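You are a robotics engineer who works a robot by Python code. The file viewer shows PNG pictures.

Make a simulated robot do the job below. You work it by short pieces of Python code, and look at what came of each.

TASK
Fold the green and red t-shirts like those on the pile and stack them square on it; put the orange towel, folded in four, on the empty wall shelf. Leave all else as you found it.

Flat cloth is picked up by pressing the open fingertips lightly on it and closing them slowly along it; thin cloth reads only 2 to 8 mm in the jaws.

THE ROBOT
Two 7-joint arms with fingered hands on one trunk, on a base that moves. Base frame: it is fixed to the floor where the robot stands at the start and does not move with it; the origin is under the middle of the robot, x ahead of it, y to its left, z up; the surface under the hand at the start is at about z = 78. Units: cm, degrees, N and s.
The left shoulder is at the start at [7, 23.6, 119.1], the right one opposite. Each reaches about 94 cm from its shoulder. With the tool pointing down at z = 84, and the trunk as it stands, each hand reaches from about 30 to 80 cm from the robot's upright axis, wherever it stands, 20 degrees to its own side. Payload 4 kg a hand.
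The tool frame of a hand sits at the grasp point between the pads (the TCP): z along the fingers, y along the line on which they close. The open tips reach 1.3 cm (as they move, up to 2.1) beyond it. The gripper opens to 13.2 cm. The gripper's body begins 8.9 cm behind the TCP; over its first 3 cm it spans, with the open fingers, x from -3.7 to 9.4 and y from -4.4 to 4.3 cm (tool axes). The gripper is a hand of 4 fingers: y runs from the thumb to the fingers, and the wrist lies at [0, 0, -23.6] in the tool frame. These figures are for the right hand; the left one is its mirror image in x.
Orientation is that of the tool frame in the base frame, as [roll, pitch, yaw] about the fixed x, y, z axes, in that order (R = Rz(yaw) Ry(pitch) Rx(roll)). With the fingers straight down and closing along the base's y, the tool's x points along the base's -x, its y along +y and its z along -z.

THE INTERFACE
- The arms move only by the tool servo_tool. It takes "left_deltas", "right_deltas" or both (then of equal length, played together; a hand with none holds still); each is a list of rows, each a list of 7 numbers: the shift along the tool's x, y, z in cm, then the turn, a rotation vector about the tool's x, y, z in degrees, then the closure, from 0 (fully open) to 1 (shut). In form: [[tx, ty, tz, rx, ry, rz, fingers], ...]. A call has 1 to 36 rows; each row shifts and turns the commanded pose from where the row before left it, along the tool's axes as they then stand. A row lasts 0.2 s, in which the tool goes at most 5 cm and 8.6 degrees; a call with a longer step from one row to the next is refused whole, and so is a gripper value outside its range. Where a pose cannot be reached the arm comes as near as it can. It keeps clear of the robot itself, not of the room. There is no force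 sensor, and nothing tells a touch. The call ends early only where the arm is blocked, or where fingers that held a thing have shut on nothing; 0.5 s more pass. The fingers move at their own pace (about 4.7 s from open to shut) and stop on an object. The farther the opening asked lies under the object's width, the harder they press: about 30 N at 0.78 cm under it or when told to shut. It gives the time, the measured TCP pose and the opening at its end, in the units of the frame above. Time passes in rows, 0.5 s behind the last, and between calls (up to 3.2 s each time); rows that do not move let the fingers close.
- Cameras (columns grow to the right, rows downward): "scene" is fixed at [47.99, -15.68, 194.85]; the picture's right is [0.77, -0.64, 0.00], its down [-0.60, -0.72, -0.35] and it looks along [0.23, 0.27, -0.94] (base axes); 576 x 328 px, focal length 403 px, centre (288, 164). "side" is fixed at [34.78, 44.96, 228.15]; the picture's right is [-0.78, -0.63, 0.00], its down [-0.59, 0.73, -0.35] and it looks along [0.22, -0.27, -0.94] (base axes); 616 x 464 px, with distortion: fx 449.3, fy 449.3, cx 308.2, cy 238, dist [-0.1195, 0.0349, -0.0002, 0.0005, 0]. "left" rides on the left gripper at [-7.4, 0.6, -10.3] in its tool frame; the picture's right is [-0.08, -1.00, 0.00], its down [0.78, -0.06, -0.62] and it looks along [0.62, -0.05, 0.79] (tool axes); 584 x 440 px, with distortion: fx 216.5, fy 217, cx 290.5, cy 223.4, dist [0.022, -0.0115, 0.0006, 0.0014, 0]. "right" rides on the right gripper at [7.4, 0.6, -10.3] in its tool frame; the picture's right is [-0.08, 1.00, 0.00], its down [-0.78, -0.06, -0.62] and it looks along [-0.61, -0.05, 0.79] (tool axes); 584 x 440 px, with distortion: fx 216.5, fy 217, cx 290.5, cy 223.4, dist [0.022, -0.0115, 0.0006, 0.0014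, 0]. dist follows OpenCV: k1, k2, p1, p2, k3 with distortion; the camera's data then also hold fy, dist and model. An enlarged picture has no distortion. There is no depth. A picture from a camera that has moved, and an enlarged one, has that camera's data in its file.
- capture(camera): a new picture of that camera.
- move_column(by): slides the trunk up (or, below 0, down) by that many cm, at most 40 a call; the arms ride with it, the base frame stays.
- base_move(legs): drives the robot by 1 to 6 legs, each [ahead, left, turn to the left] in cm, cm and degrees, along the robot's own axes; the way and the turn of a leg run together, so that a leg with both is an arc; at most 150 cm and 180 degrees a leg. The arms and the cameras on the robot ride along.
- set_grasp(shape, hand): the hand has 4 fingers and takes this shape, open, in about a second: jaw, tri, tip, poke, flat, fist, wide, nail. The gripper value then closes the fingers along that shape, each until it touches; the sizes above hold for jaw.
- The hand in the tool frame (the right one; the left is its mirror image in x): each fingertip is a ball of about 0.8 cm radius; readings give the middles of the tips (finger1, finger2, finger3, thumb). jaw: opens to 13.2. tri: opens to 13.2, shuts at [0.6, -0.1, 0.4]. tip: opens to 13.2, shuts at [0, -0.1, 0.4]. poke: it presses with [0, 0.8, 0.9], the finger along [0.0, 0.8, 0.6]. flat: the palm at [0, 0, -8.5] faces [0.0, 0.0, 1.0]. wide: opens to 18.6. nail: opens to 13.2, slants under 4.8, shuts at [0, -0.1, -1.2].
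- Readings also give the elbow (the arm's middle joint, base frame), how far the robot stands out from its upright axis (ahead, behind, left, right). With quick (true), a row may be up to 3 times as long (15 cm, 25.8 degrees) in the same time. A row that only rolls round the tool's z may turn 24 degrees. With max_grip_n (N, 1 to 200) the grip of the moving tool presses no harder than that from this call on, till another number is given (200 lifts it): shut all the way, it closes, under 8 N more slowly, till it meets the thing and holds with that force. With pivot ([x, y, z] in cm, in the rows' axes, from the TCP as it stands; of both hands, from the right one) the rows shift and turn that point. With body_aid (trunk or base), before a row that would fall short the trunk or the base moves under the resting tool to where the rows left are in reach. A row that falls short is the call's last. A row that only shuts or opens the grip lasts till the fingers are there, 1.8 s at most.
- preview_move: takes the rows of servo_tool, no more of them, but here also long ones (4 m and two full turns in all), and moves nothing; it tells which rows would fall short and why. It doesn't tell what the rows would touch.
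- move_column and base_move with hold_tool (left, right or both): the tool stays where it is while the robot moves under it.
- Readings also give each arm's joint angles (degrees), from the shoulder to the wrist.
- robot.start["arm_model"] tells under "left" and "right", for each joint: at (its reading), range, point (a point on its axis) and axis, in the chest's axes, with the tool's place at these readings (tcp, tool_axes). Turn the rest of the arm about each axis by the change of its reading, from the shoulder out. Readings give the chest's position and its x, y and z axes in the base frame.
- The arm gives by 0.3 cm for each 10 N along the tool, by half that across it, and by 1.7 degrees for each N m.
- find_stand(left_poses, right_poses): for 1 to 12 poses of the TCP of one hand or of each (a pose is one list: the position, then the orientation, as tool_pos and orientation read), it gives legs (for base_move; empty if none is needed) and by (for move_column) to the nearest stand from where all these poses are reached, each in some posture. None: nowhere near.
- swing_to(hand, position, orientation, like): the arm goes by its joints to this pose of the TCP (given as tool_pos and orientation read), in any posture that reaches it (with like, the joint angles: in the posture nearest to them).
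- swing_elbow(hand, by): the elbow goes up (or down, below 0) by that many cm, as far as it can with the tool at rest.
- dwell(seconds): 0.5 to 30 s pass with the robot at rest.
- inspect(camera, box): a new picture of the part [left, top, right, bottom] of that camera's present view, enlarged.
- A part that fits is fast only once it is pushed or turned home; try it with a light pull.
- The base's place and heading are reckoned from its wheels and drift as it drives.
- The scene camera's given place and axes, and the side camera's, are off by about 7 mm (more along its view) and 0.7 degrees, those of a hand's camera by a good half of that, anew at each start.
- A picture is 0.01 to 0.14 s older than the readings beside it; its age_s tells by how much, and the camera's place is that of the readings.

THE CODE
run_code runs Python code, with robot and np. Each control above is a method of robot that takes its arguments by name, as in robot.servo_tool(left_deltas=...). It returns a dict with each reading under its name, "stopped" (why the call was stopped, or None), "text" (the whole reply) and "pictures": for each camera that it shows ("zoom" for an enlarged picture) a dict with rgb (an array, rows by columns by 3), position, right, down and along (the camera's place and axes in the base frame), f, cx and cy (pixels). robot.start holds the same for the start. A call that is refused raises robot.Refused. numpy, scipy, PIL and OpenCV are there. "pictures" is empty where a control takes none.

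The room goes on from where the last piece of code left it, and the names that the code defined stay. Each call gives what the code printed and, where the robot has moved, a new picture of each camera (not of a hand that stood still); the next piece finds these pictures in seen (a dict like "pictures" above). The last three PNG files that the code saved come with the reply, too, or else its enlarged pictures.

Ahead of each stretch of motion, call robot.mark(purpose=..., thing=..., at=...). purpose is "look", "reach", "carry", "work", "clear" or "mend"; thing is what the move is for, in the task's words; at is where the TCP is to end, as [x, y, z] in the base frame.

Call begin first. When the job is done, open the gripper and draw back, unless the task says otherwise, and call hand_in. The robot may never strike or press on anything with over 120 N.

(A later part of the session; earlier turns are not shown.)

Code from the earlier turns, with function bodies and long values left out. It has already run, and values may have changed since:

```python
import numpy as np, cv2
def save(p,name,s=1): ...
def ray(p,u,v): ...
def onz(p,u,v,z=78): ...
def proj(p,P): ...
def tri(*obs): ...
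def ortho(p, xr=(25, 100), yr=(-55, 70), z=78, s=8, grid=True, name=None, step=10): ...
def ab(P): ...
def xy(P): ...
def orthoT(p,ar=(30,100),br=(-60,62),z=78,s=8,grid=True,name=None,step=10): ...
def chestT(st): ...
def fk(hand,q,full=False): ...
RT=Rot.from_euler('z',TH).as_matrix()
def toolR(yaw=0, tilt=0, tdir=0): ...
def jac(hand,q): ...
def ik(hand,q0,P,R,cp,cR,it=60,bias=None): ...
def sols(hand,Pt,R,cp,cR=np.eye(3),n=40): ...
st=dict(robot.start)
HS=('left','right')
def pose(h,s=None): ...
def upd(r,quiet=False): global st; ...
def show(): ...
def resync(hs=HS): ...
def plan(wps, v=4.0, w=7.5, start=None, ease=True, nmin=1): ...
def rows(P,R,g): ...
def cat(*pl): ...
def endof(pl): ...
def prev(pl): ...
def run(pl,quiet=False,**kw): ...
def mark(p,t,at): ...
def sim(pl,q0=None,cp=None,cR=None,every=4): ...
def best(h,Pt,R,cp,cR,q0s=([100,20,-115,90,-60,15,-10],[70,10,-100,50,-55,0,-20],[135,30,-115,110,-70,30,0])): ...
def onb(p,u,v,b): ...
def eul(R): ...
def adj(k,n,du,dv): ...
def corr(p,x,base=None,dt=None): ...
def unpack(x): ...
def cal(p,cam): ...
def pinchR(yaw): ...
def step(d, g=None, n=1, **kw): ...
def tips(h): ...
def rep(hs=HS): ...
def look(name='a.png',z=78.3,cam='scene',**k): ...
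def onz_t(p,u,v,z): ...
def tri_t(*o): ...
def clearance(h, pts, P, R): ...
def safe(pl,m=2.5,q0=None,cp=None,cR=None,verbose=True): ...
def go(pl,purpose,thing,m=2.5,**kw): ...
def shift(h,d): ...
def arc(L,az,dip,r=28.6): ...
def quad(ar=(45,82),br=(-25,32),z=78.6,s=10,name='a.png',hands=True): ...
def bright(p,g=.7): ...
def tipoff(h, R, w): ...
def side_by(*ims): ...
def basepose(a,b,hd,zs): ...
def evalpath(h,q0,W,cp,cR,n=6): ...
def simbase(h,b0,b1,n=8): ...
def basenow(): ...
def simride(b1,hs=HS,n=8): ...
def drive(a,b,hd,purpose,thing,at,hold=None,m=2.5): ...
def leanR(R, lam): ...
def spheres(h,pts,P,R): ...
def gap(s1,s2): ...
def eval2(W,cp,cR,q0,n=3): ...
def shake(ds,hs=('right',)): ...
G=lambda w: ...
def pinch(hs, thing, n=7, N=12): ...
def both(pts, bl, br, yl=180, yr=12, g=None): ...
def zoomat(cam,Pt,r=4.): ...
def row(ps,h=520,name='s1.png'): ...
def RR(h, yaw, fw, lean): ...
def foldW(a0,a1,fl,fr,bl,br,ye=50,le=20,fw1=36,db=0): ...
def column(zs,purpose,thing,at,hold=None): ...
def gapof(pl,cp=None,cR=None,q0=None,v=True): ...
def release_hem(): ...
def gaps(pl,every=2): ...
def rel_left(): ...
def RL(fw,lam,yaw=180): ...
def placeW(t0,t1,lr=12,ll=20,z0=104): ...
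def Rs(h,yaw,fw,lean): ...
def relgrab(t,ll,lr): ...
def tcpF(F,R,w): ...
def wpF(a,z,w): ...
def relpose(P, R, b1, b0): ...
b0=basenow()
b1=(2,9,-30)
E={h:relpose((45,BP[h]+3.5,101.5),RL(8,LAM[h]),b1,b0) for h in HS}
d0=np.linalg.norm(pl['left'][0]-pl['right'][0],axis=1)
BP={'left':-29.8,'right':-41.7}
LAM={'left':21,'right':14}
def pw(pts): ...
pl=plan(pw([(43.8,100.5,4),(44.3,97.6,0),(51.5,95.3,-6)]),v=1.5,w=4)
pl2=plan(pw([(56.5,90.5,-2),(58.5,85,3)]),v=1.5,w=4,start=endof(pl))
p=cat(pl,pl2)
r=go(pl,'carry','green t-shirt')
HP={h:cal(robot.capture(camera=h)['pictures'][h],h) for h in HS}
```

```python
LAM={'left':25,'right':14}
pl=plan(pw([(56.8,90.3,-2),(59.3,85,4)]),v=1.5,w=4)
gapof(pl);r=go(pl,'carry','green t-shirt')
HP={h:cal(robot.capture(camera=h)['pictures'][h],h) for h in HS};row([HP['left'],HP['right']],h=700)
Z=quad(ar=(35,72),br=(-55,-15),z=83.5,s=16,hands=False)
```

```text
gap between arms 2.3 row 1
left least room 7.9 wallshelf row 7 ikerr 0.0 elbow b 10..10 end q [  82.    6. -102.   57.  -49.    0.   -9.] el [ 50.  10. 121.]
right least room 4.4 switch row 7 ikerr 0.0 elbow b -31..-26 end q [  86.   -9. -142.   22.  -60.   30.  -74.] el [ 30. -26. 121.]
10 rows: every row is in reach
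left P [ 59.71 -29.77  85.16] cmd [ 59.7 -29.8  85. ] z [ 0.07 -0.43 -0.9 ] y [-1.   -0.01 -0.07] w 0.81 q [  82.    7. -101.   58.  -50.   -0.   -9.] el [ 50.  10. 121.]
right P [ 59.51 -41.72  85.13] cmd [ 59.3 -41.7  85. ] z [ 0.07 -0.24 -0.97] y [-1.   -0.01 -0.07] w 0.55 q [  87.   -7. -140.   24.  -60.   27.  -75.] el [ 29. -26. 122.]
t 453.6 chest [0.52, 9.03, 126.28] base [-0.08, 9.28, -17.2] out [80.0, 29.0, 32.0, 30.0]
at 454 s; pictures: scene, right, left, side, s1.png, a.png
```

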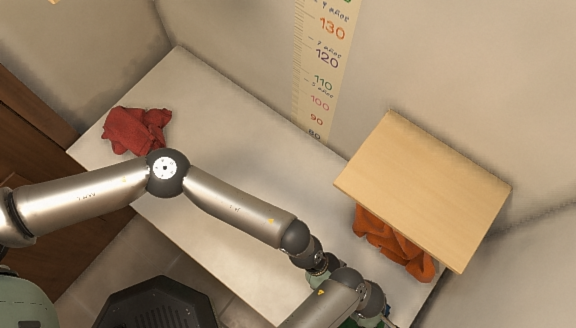

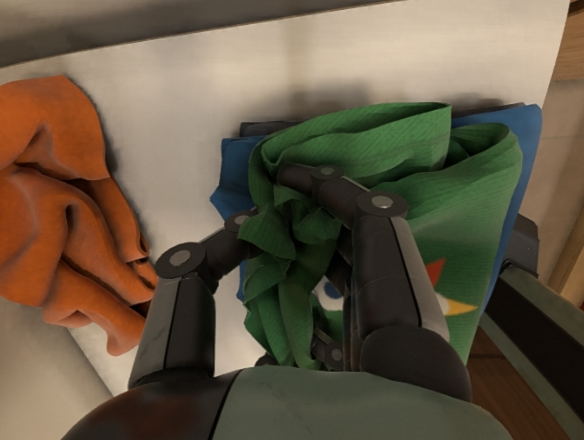

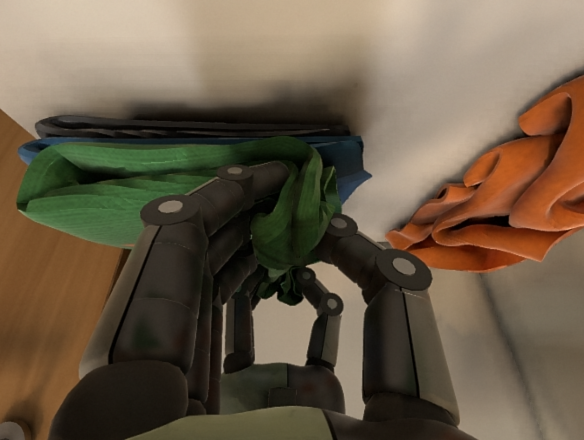

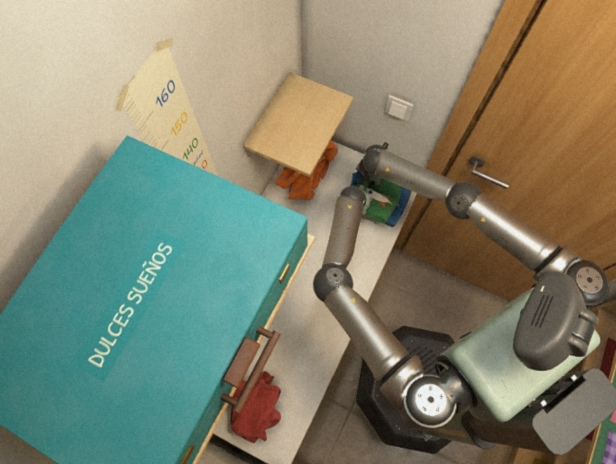

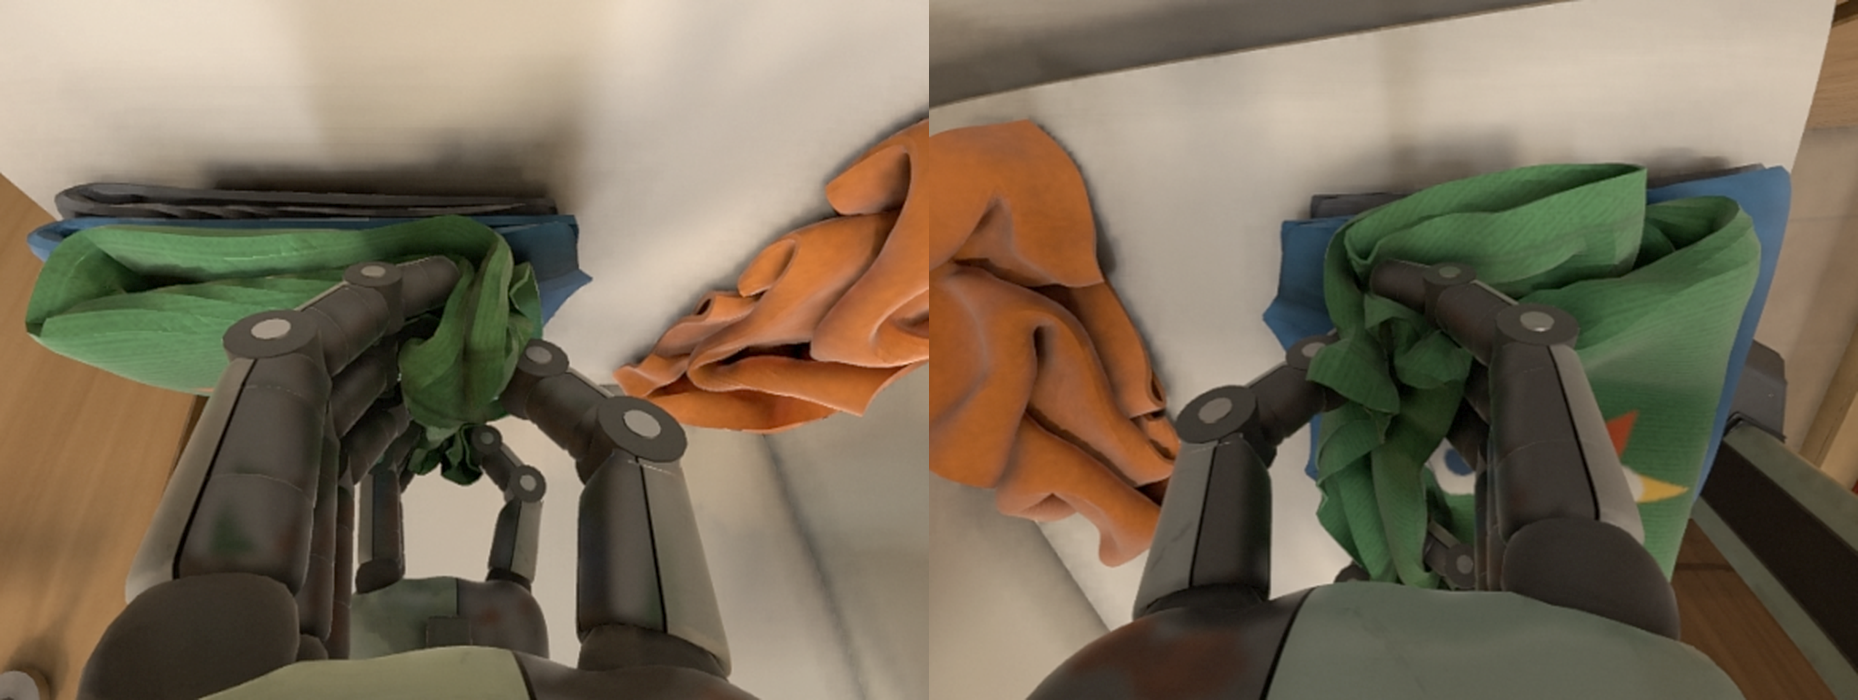

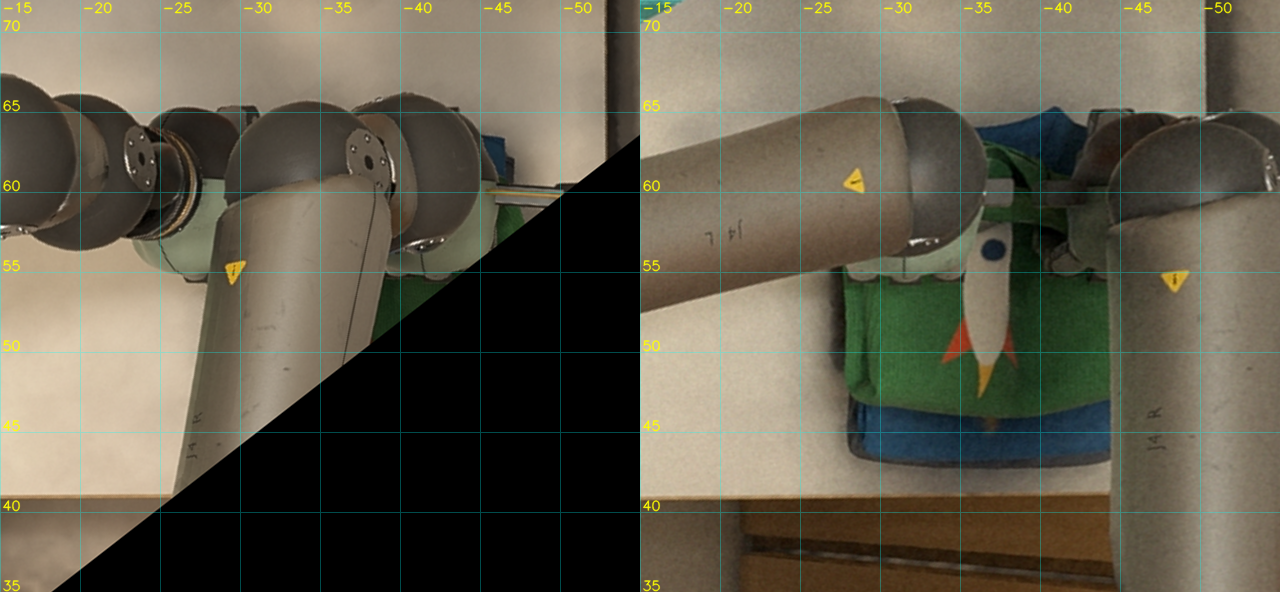

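```python
pl=plan(pw([(58.3,86.3,2),(56.4,86.3,-1),(56.4,85.2,-1)]),v=.9,w=3)
gapof(pl);r=go(pl,'carry','green t-shirt')
HP={h:cal(robot.capture(camera=h)['pictures'][h],h) for h in HS};row([HP['left'],HP['right']],h=700)
Z=quad(ar=(35,72),br=(-55,-15),z=83.5,s=16,hands=False)
```

```text
gap between arms 3.3 row 2
left least room 8.2 wallshelf row 1 ikerr 0.0 elbow b 10..10 end q [  81.    7. -100.   59.  -52.    3.   -8.] el [ 50.  10. 121.]
right least room 4.5 switch row 5 ikerr 0.0 elbow b -27..-25 end q [  87.   -8. -141.   25.  -65.   30.  -77.] el [ 29. -26. 122.]
7 rows: every row is in reach
left P [ 56.81 -29.74  85.4 ] cmd [ 56.8 -29.8  85.2] z [-0.02 -0.43 -0.9 ] y [-1.    0.01  0.01] w 0.64 q [  82.    7. -101.   60.  -51.    3.   -7.] el [ 50.  10. 121.]
right P [ 56.6  -41.73  85.43] cmd [ 56.4 -41.7  85.2] z [-0.01 -0.25 -0.97] y [-1.   -0.    0.01] w 0.55 q [  88.   -6. -137.   26.  -67.   25.  -78.] el [ 29. -27. 123.]
t 455.8 chest [0.53, 9.05, 126.31] base [-0.08, 9.28, -17.2] out [78.0, 29.0, 33.0, 30.0]
at 457 s; pictures: scene, right, left, side, s1.png, a.png
```

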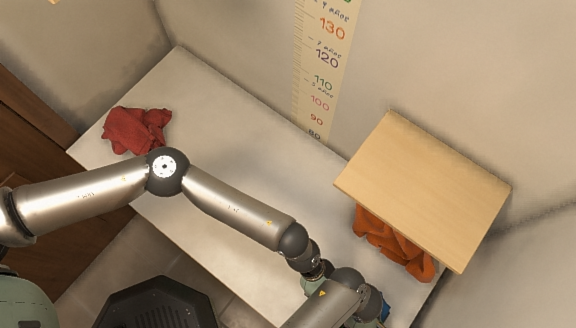

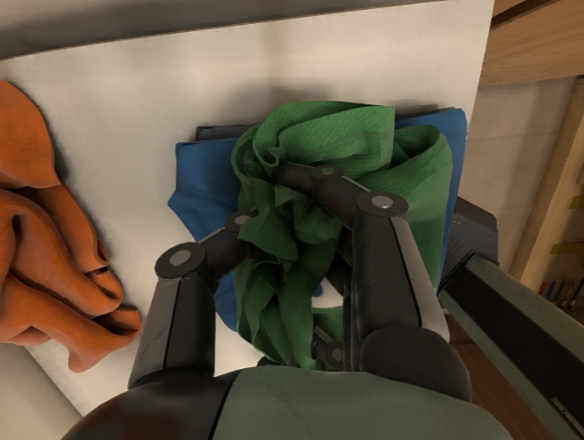

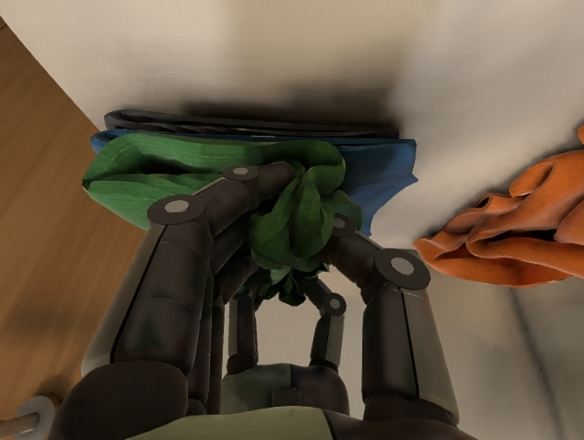

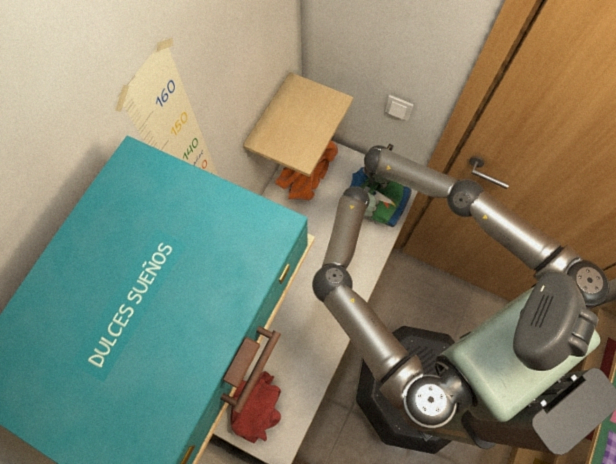

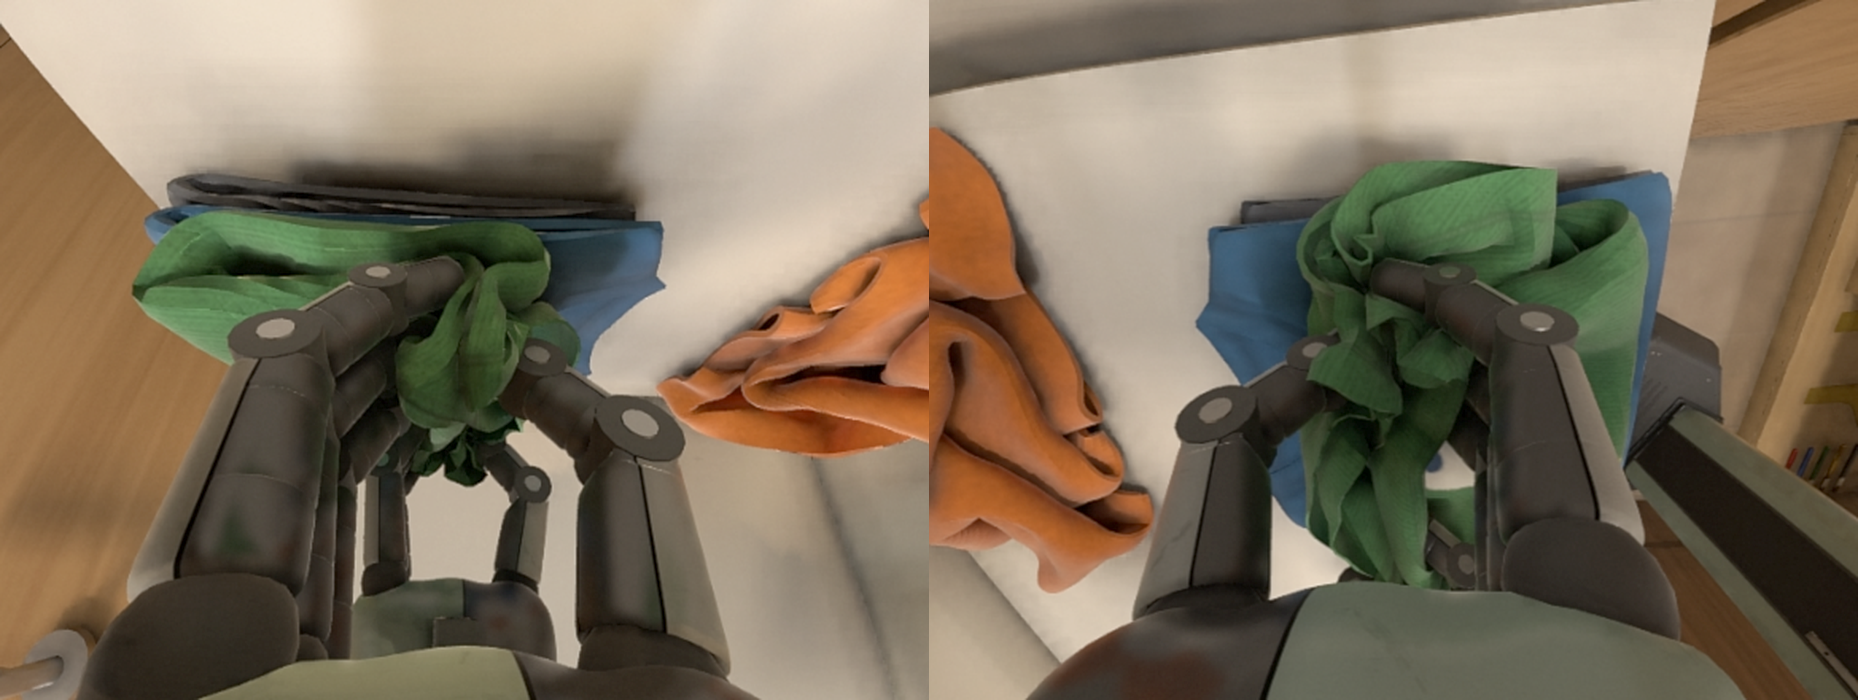

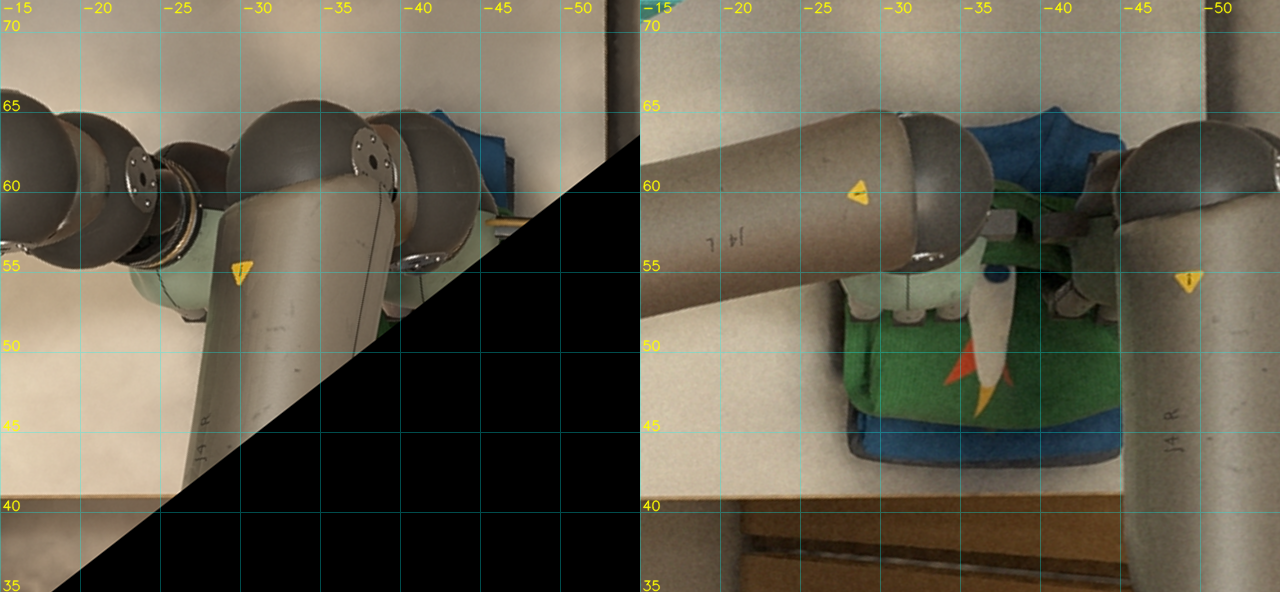

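```python
pl=plan(pw([(58.3,85.4,2),(59.8,84.6,5)]),v=1.1,w=3)
pl2=plan({h:[((61.2+(.4 if h=='left' else 0),BP[h],84.9),RL(8,LAM[h]),G(4.8))] for h in HS},nmin=8,ease=False,start=endof(pl))
pl3=plan({h:[((62+(.4 if h=='left' else 0),BP[h]+1.5,89),RL(14,LAM[h]),None),((59,BP[h]+2.5,94),RL(16,LAM[h]),None)] for h in HS},v=2,start=endof(pl2))
p=cat(pl,pl2,pl3);gapof(p);r=go(p,'clear','green t-shirt')
HP={h:cal(robot.capture(camera=h)['pictures'][h],h) for h in HS};row([HP['left'],HP['right']],h=700)
Z=quad(ar=(35,72),br=(-55,-15),z=84,s=16)
```

```text
gap between arms 3.2 row 2
left least room 8.2 wallshelf row 14 ikerr 0.0 elbow b 9..14 end q [  91.   14. -101.   80.  -56.  -15.    3.] el [ 52.  14. 126.]
right least room 4.7 switch row 2 ikerr 0.0 elbow b -37..-25 end q [  95.   15. -107.   63.  -68.   -7.  -71.] el [ 23. -37. 129.]
20 rows: every row is in reach
left P [ 59.06 -27.27  94.12] cmd [ 59.  -27.3  94. ] z [ 0.26 -0.42 -0.87] y [-0.96 -0.05 -0.26] w 4.83 q [  92.   14. -101.   81.  -57.  -15.    4.] el [ 52.  14. 127.]
right P [ 59.   -39.21  94.14] cmd [ 59.  -39.2  94. ] z [ 0.27 -0.24 -0.93] y [-0.96 -0.04 -0.27] w 4.83 q [  96.   16. -108.   65.  -68.   -7.  -70.] el [ 23. -37. 129.]
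t 461.0 chest [0.58, 8.98, 126.24] base [-0.08, 9.28, -17.2] out [78.0, 29.0, 36.0, 38.0]
at 461 s; pictures: scene, right, left, side, s1.png, a.png
```

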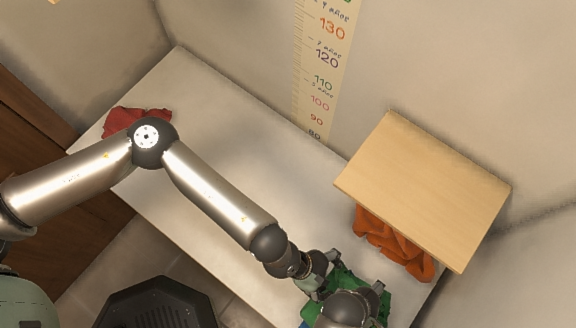

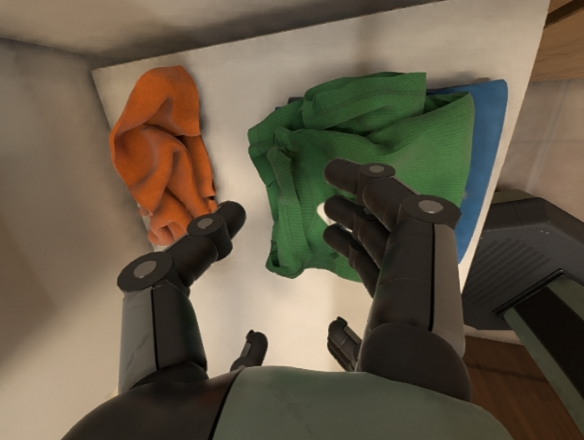

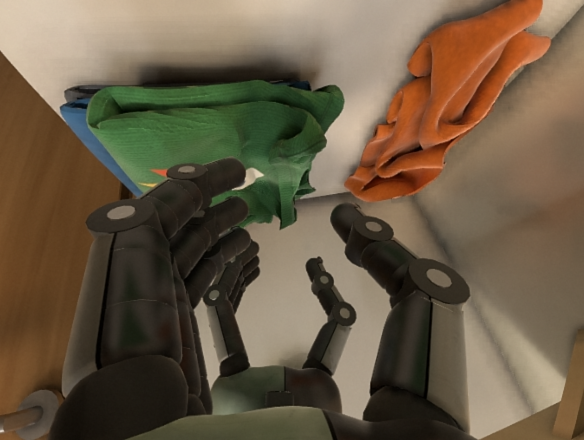

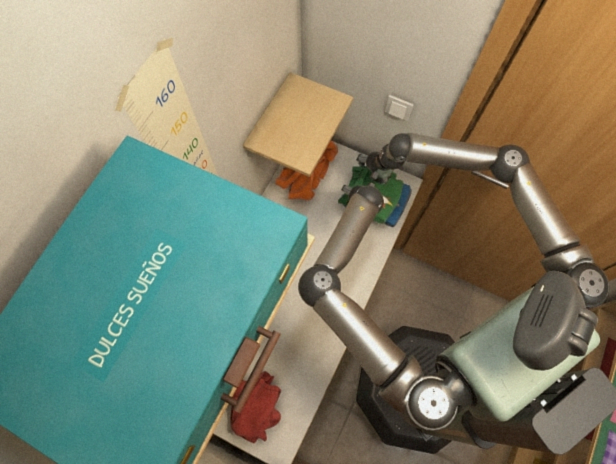

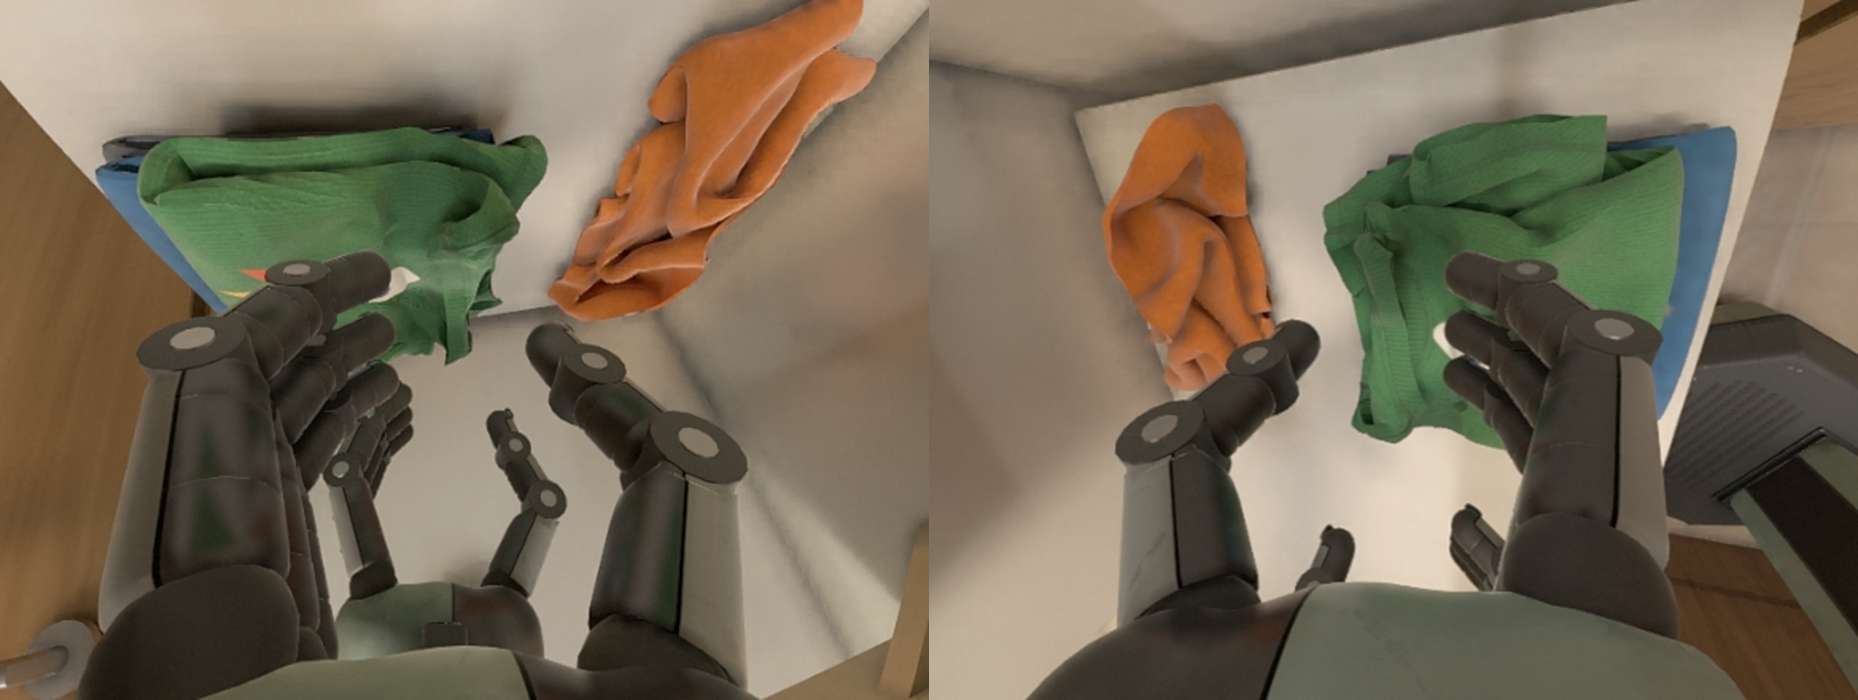

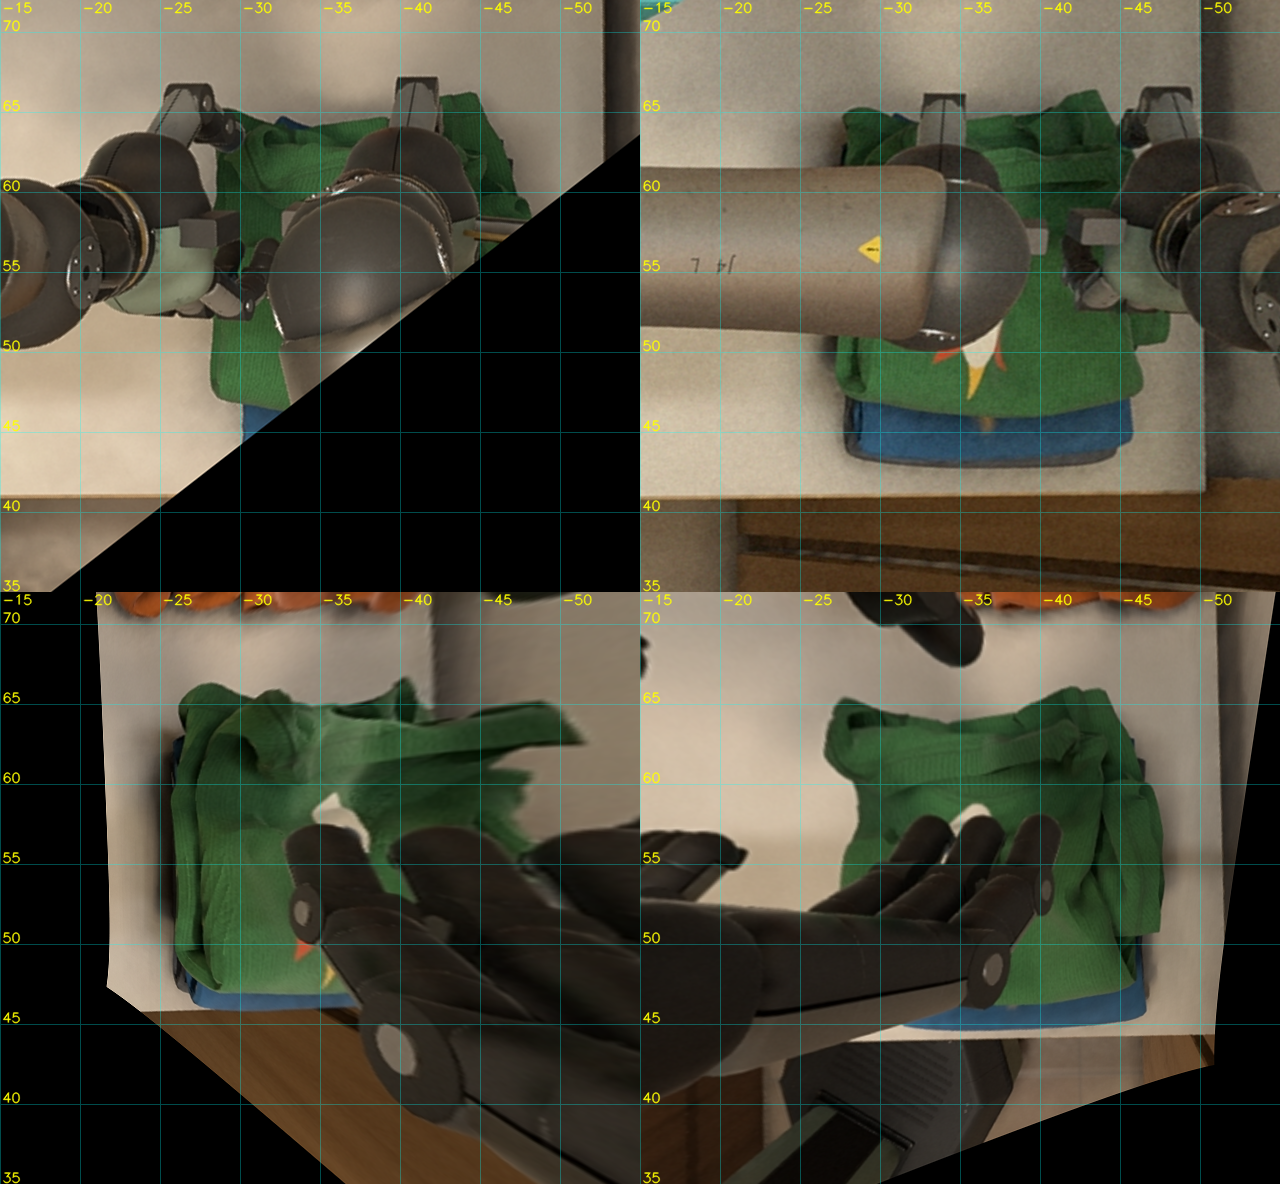

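```python
zl=zoomat('left',(60,-36,85),9);zr=zoomat('right',(60,-36,85),9);row([zl,zr],h=700);print(zl['rgb'].shape,zr['rgb'].shape)
k=440/700
print('neckR',tri_t((HP['left'],458*k,360*k),(HP['right'],(1372-929)*k,228*k)))
print('print tip',tri_t((HP['left'],418*k,278*k),(HP['right'],(1434-929)*k,335*k)))
```

```text
(443, 584, 3) (443, 584, 3)
neckR (array([ 61.86, -42.9 ,  87.47]), [0.4, 0.4])
print tip (array([ 59.03, -35.9 ,  83.98]), [0.35, 0.35])
at 461 s; pictures: s1.png
```

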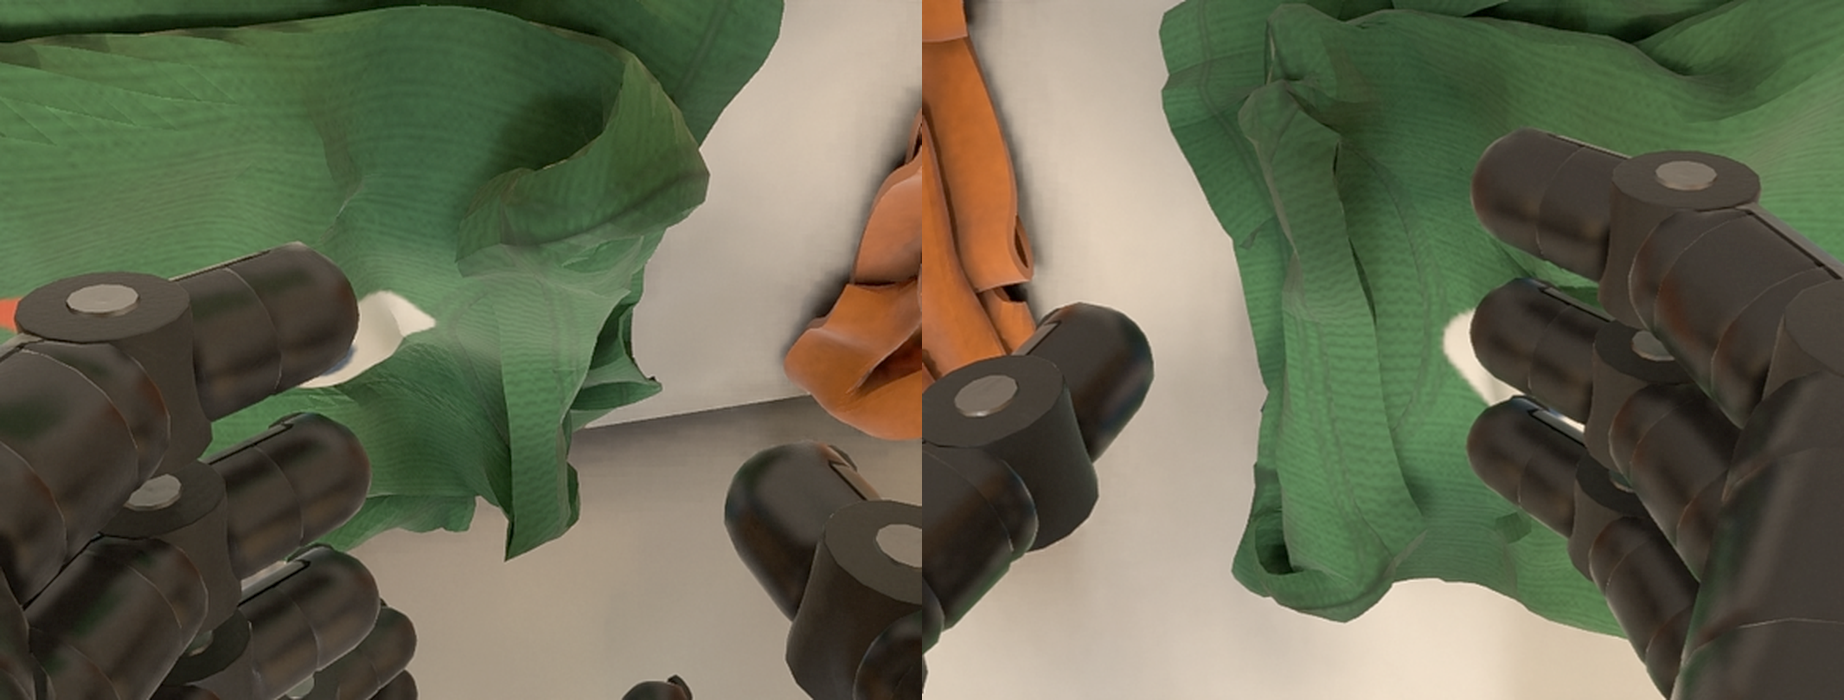

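```python
def lowtip(h,R,w):
    # offset from the TCP to (middle fingertip a, b, lowest fingertip bottom)
    M=RT.T@R;T=np.array([M@np.array([x,w/2+.78,.5]) for x in (-2.3,0,2.3)]);return np.array([T[1,0],T[1,1],T[:,2].min()-.8])
BT={'left':-29.9,'right':-41.9};LM={'left':17,'right':9}
def tw(pts,w=4.8): return {h:[(np.array([a+(.4 if h=='left' else 0),BT[h],z])-lowtip(h,RL(t,LM[h]),w),RL(t,LM[h]),G(w)) for a,z,t in pts] for h in HS}
pl=plan(tw([(56,88,30),(57,84.3,36)]),v=2.5,w=6)
pl2=plan(tw([(61,84.3,36),(65.2,84.2,36),(66,83.0,36)]),v=1.3,start=endof(pl))
pl3=plan(tw([(66,85,36),(61,91,28)]),v=2.2,start=endof(pl2))
p=cat(pl,pl2,pl3);gapof(p);r=go(p,'work','green t-shirt')
HP={h:cal(robot.capture(camera=h)['pictures'][h],h) for h in HS};row([HP['left'],HP['right']],h=700)
Z=quad(ar=(35,72),br=(-55,-15),z=84,s=16)
```

```text
gap between arms 4.5 row 1
left least room 10.2 wallshelf row 19 ikerr 0.0 elbow b 5..12 end q [  94.    1. -107.   64.  -60.  -18.    2.] el [ 49.   7. 128.]
right least room 3.2 switch row 4 ikerr 0.0 elbow b -44..-37 end q [  93.   20. -106.   62.  -53.   -6.  -77.] el [ 21. -40. 127.]
21 rows: every row is in reach
left P [ 64.04 -29.49  94.51] cmd [ 63.98 -29.54  94.34] z [ 0.46 -0.28 -0.84] y [-0.88 -0.07 -0.46] w 4.83 q [  94.    1. -107.   65.  -61.  -18.    3.] el [ 49.   7. 128.]
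right P [ 63.49 -41.76  94.12] cmd [ 63.57 -41.71  94.07] z [ 0.47 -0.15 -0.87] y [-0.88 -0.04 -0.47] w 4.83 q [  92.   21. -104.   63.  -54.   -8.  -77.] el [ 21. -40. 127.]
t 465.7 chest [0.57, 8.94, 126.16] base [-0.08, 9.28, -17.2] out [83.0, 29.0, 30.0, 41.0]
at 466 s; pictures: scene, right, left, side, s1.png, a.png
```

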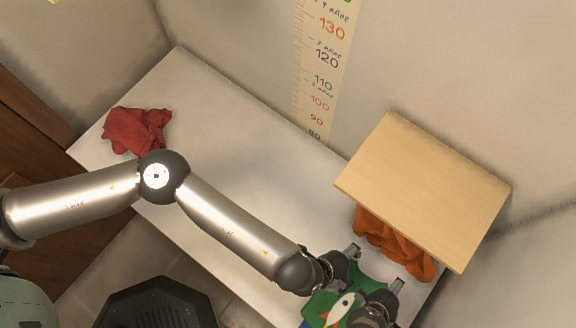

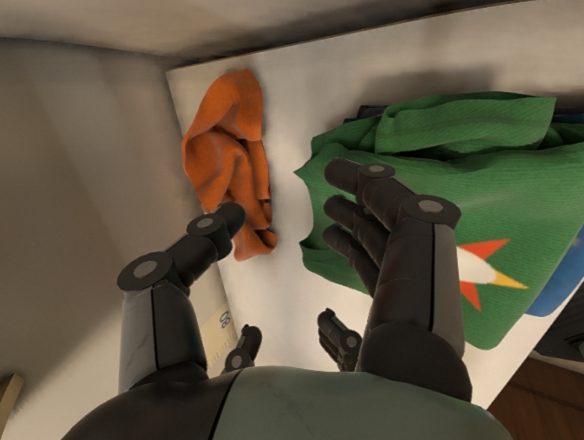

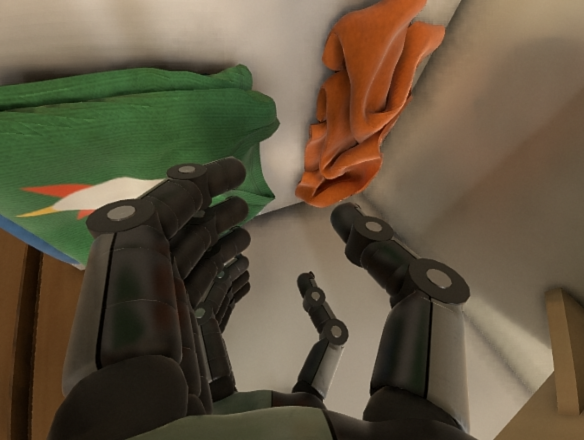

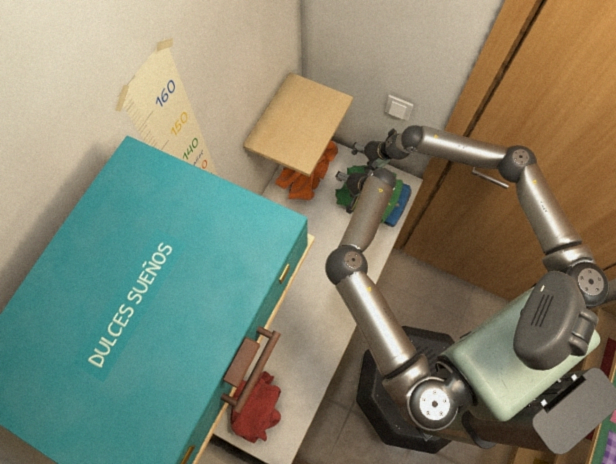

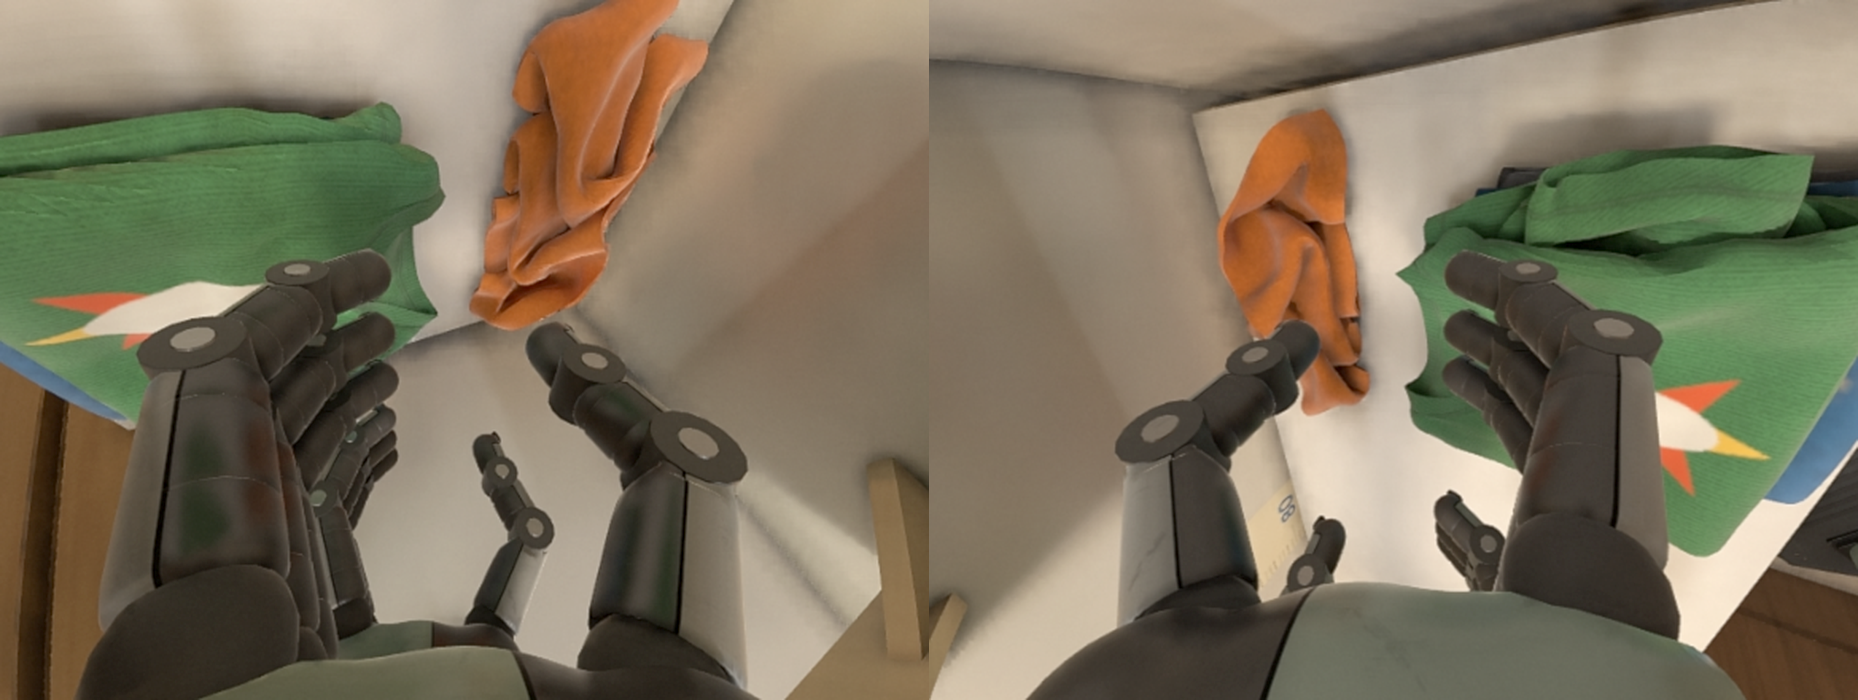

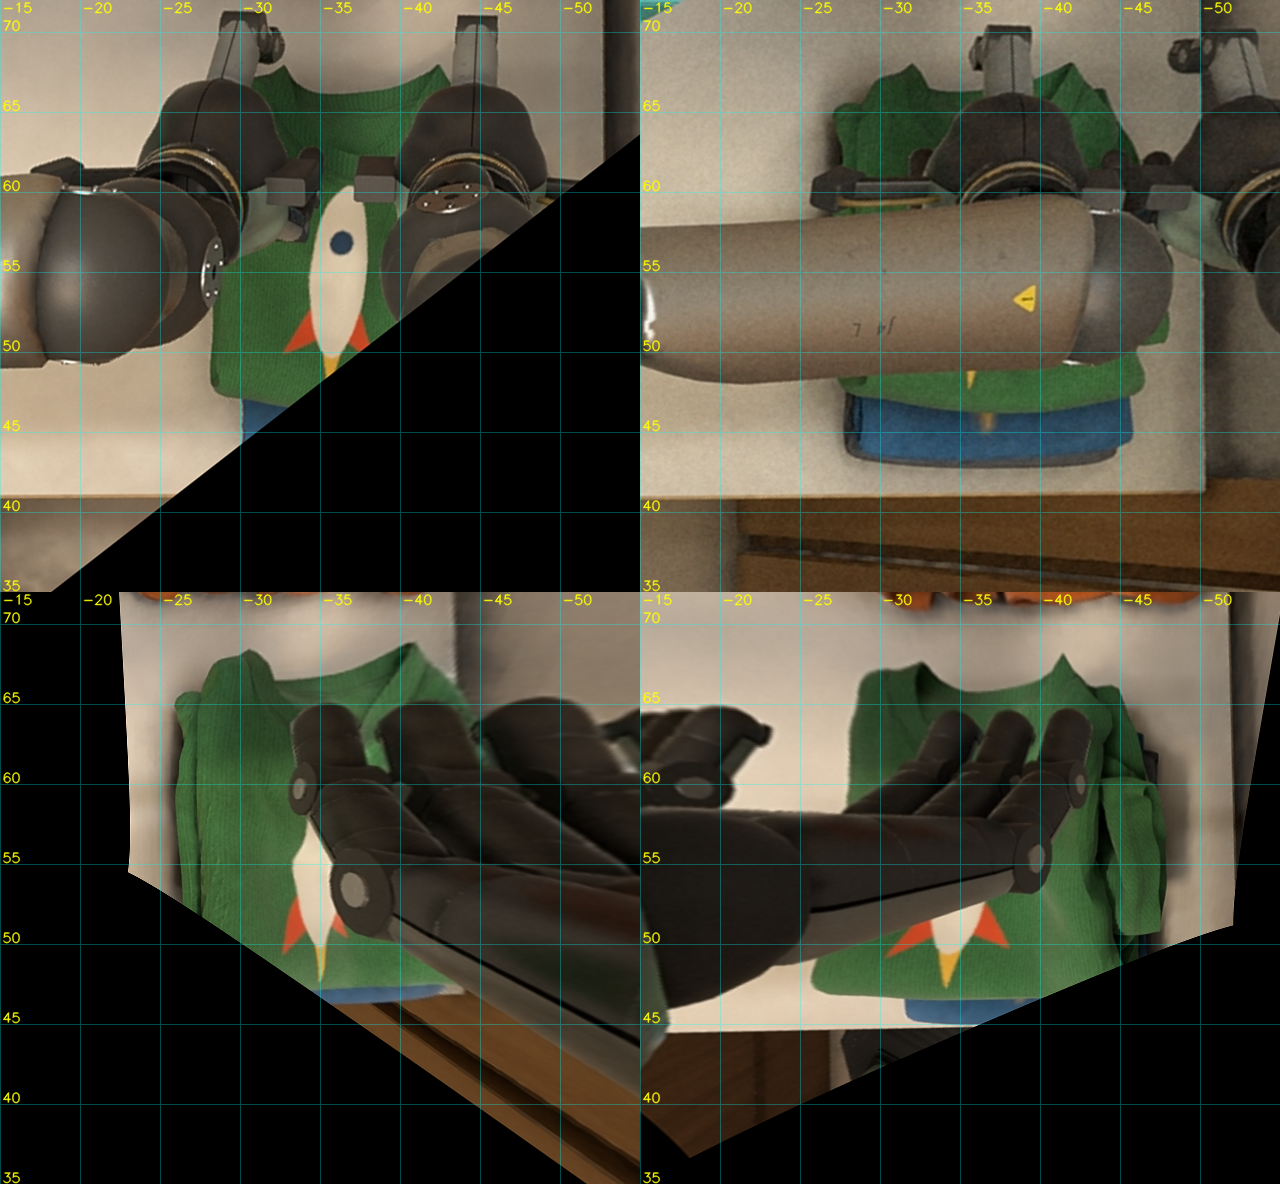

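```python
Rg=RL(42,8)
for b1 in ((1.8,9.1,-29.1),(-6,11,-29),(-10,12,-29),(-10,8,-20),(-13,5,-12)):
    cp,cR=basepose(*b1,126.2)
    W=[((56,-38,95),RL(30,9)),((47,-37.5,90),Rg),((47.3,-37.5,84),Rg),((44,-37.5,87),Rg),((42,-37.5,86),Rg)]
    o=evalpath('right',st['right_joint angles'],W,cp,cR);print(b1,o[0],round(o[1],2),o[3].round(0),o[4].round(0),round(o[5]))
```

```text
(1.8, 9.1, -29.1) (np.float64(-0.1877098537500972), 'rightwall') 0.02 [  80.   60. -112.  117.  -20.  -37.  -87.] [ -1. -49. 121.] -49
(-6, 11, -29) (np.float64(2.90564667396617), 'rightwall') 0.01 [  81.   49. -110.  102.  -24.  -30.  -83.] [ -2. -46. 121.] -46
(-10, 12, -29) (np.float64(4.766040911685189), 'lever') 0.01 [  81.   44. -109.   94.  -25.  -26.  -82.] [ -3. -44. 121.] -44
(-10, 8, -20) (np.float64(-0.08522915414842647), 'rightwall') 0.02 [  81.   55. -111.  105.  -24.  -35.  -78.] [ -0. -49. 122.] -49
(-13, 5, -12) (np.float64(-2.567992814246563), 'rightwall') 0.01 [  81.   60. -111.  108.  -25.  -39.  -74.] [  2. -52. 122.] -52
at 466 s; pictures: none, as the robot has not moved
```

```python
Rg=RL(45,10);w=5.0
def fF(F,R,w): return np.array(F,float)-(RT.T@R)@np.array([0,w/2+.78,.5])
T0=fF((45.3,-35.8,82.75),Rg,w);print(T0)
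pl=plan({'left':[((54,-30,95),RL(35,14),G(w)),(T0+[-2,0,5],Rg,None),(T0+[-1.2,0,.3],Rg,None)],
         'right':[((60,-40,103),RL(22,9),G(3.4)),((55,-38,111),RL(18,9),None),((53,-37,113),RL(16,9),None)]},v=3,w=6)
gapof(pl);r=go(pl,'reach','green t-shirt')
HP={h:cal(robot.capture(camera=h)['pictures'][h],h) for h in HS};row([HP['left'],HP['right']],h=700);print(tips('left').round(1))
Z=quad(ar=(35,72),br=(-55,-15),z=84,s=16)
```

```text
[ 47.27 -35.51  85.4 ]
gap between arms 4.4 row 1
left least room 8.8 table row 10 ikerr 0.9 elbow b -3..6 end q [ 60. -22. -80.  50. -64. -80. -14.] el [ 36.  -1. 111.]
right least room 3.5 switch row 1 ikerr 0.0 elbow b -40..-40 end q [ 114.   24. -100.   79.  -84.    6.  -65.] el [ 17. -40. 139.]
10 rows: left hand would fall short: row 7, 8 (row 7: joint 2, 5 at its end (1 is at the shoulder); short by 1.6 cm and 2.0 degrees; another posture of the arm reaches the last pose; with body_aid the robot looks for a place from which the rows are in reach)
NOT RUN
[[ 61.5 -27.7  91.9]
 [ 61.4 -29.9  92.6]
 [ 61.2 -32.   93.2]
 [ 67.  -29.3  95.8]]
at 466 s; pictures: scene, side, s1.png, a.png
```

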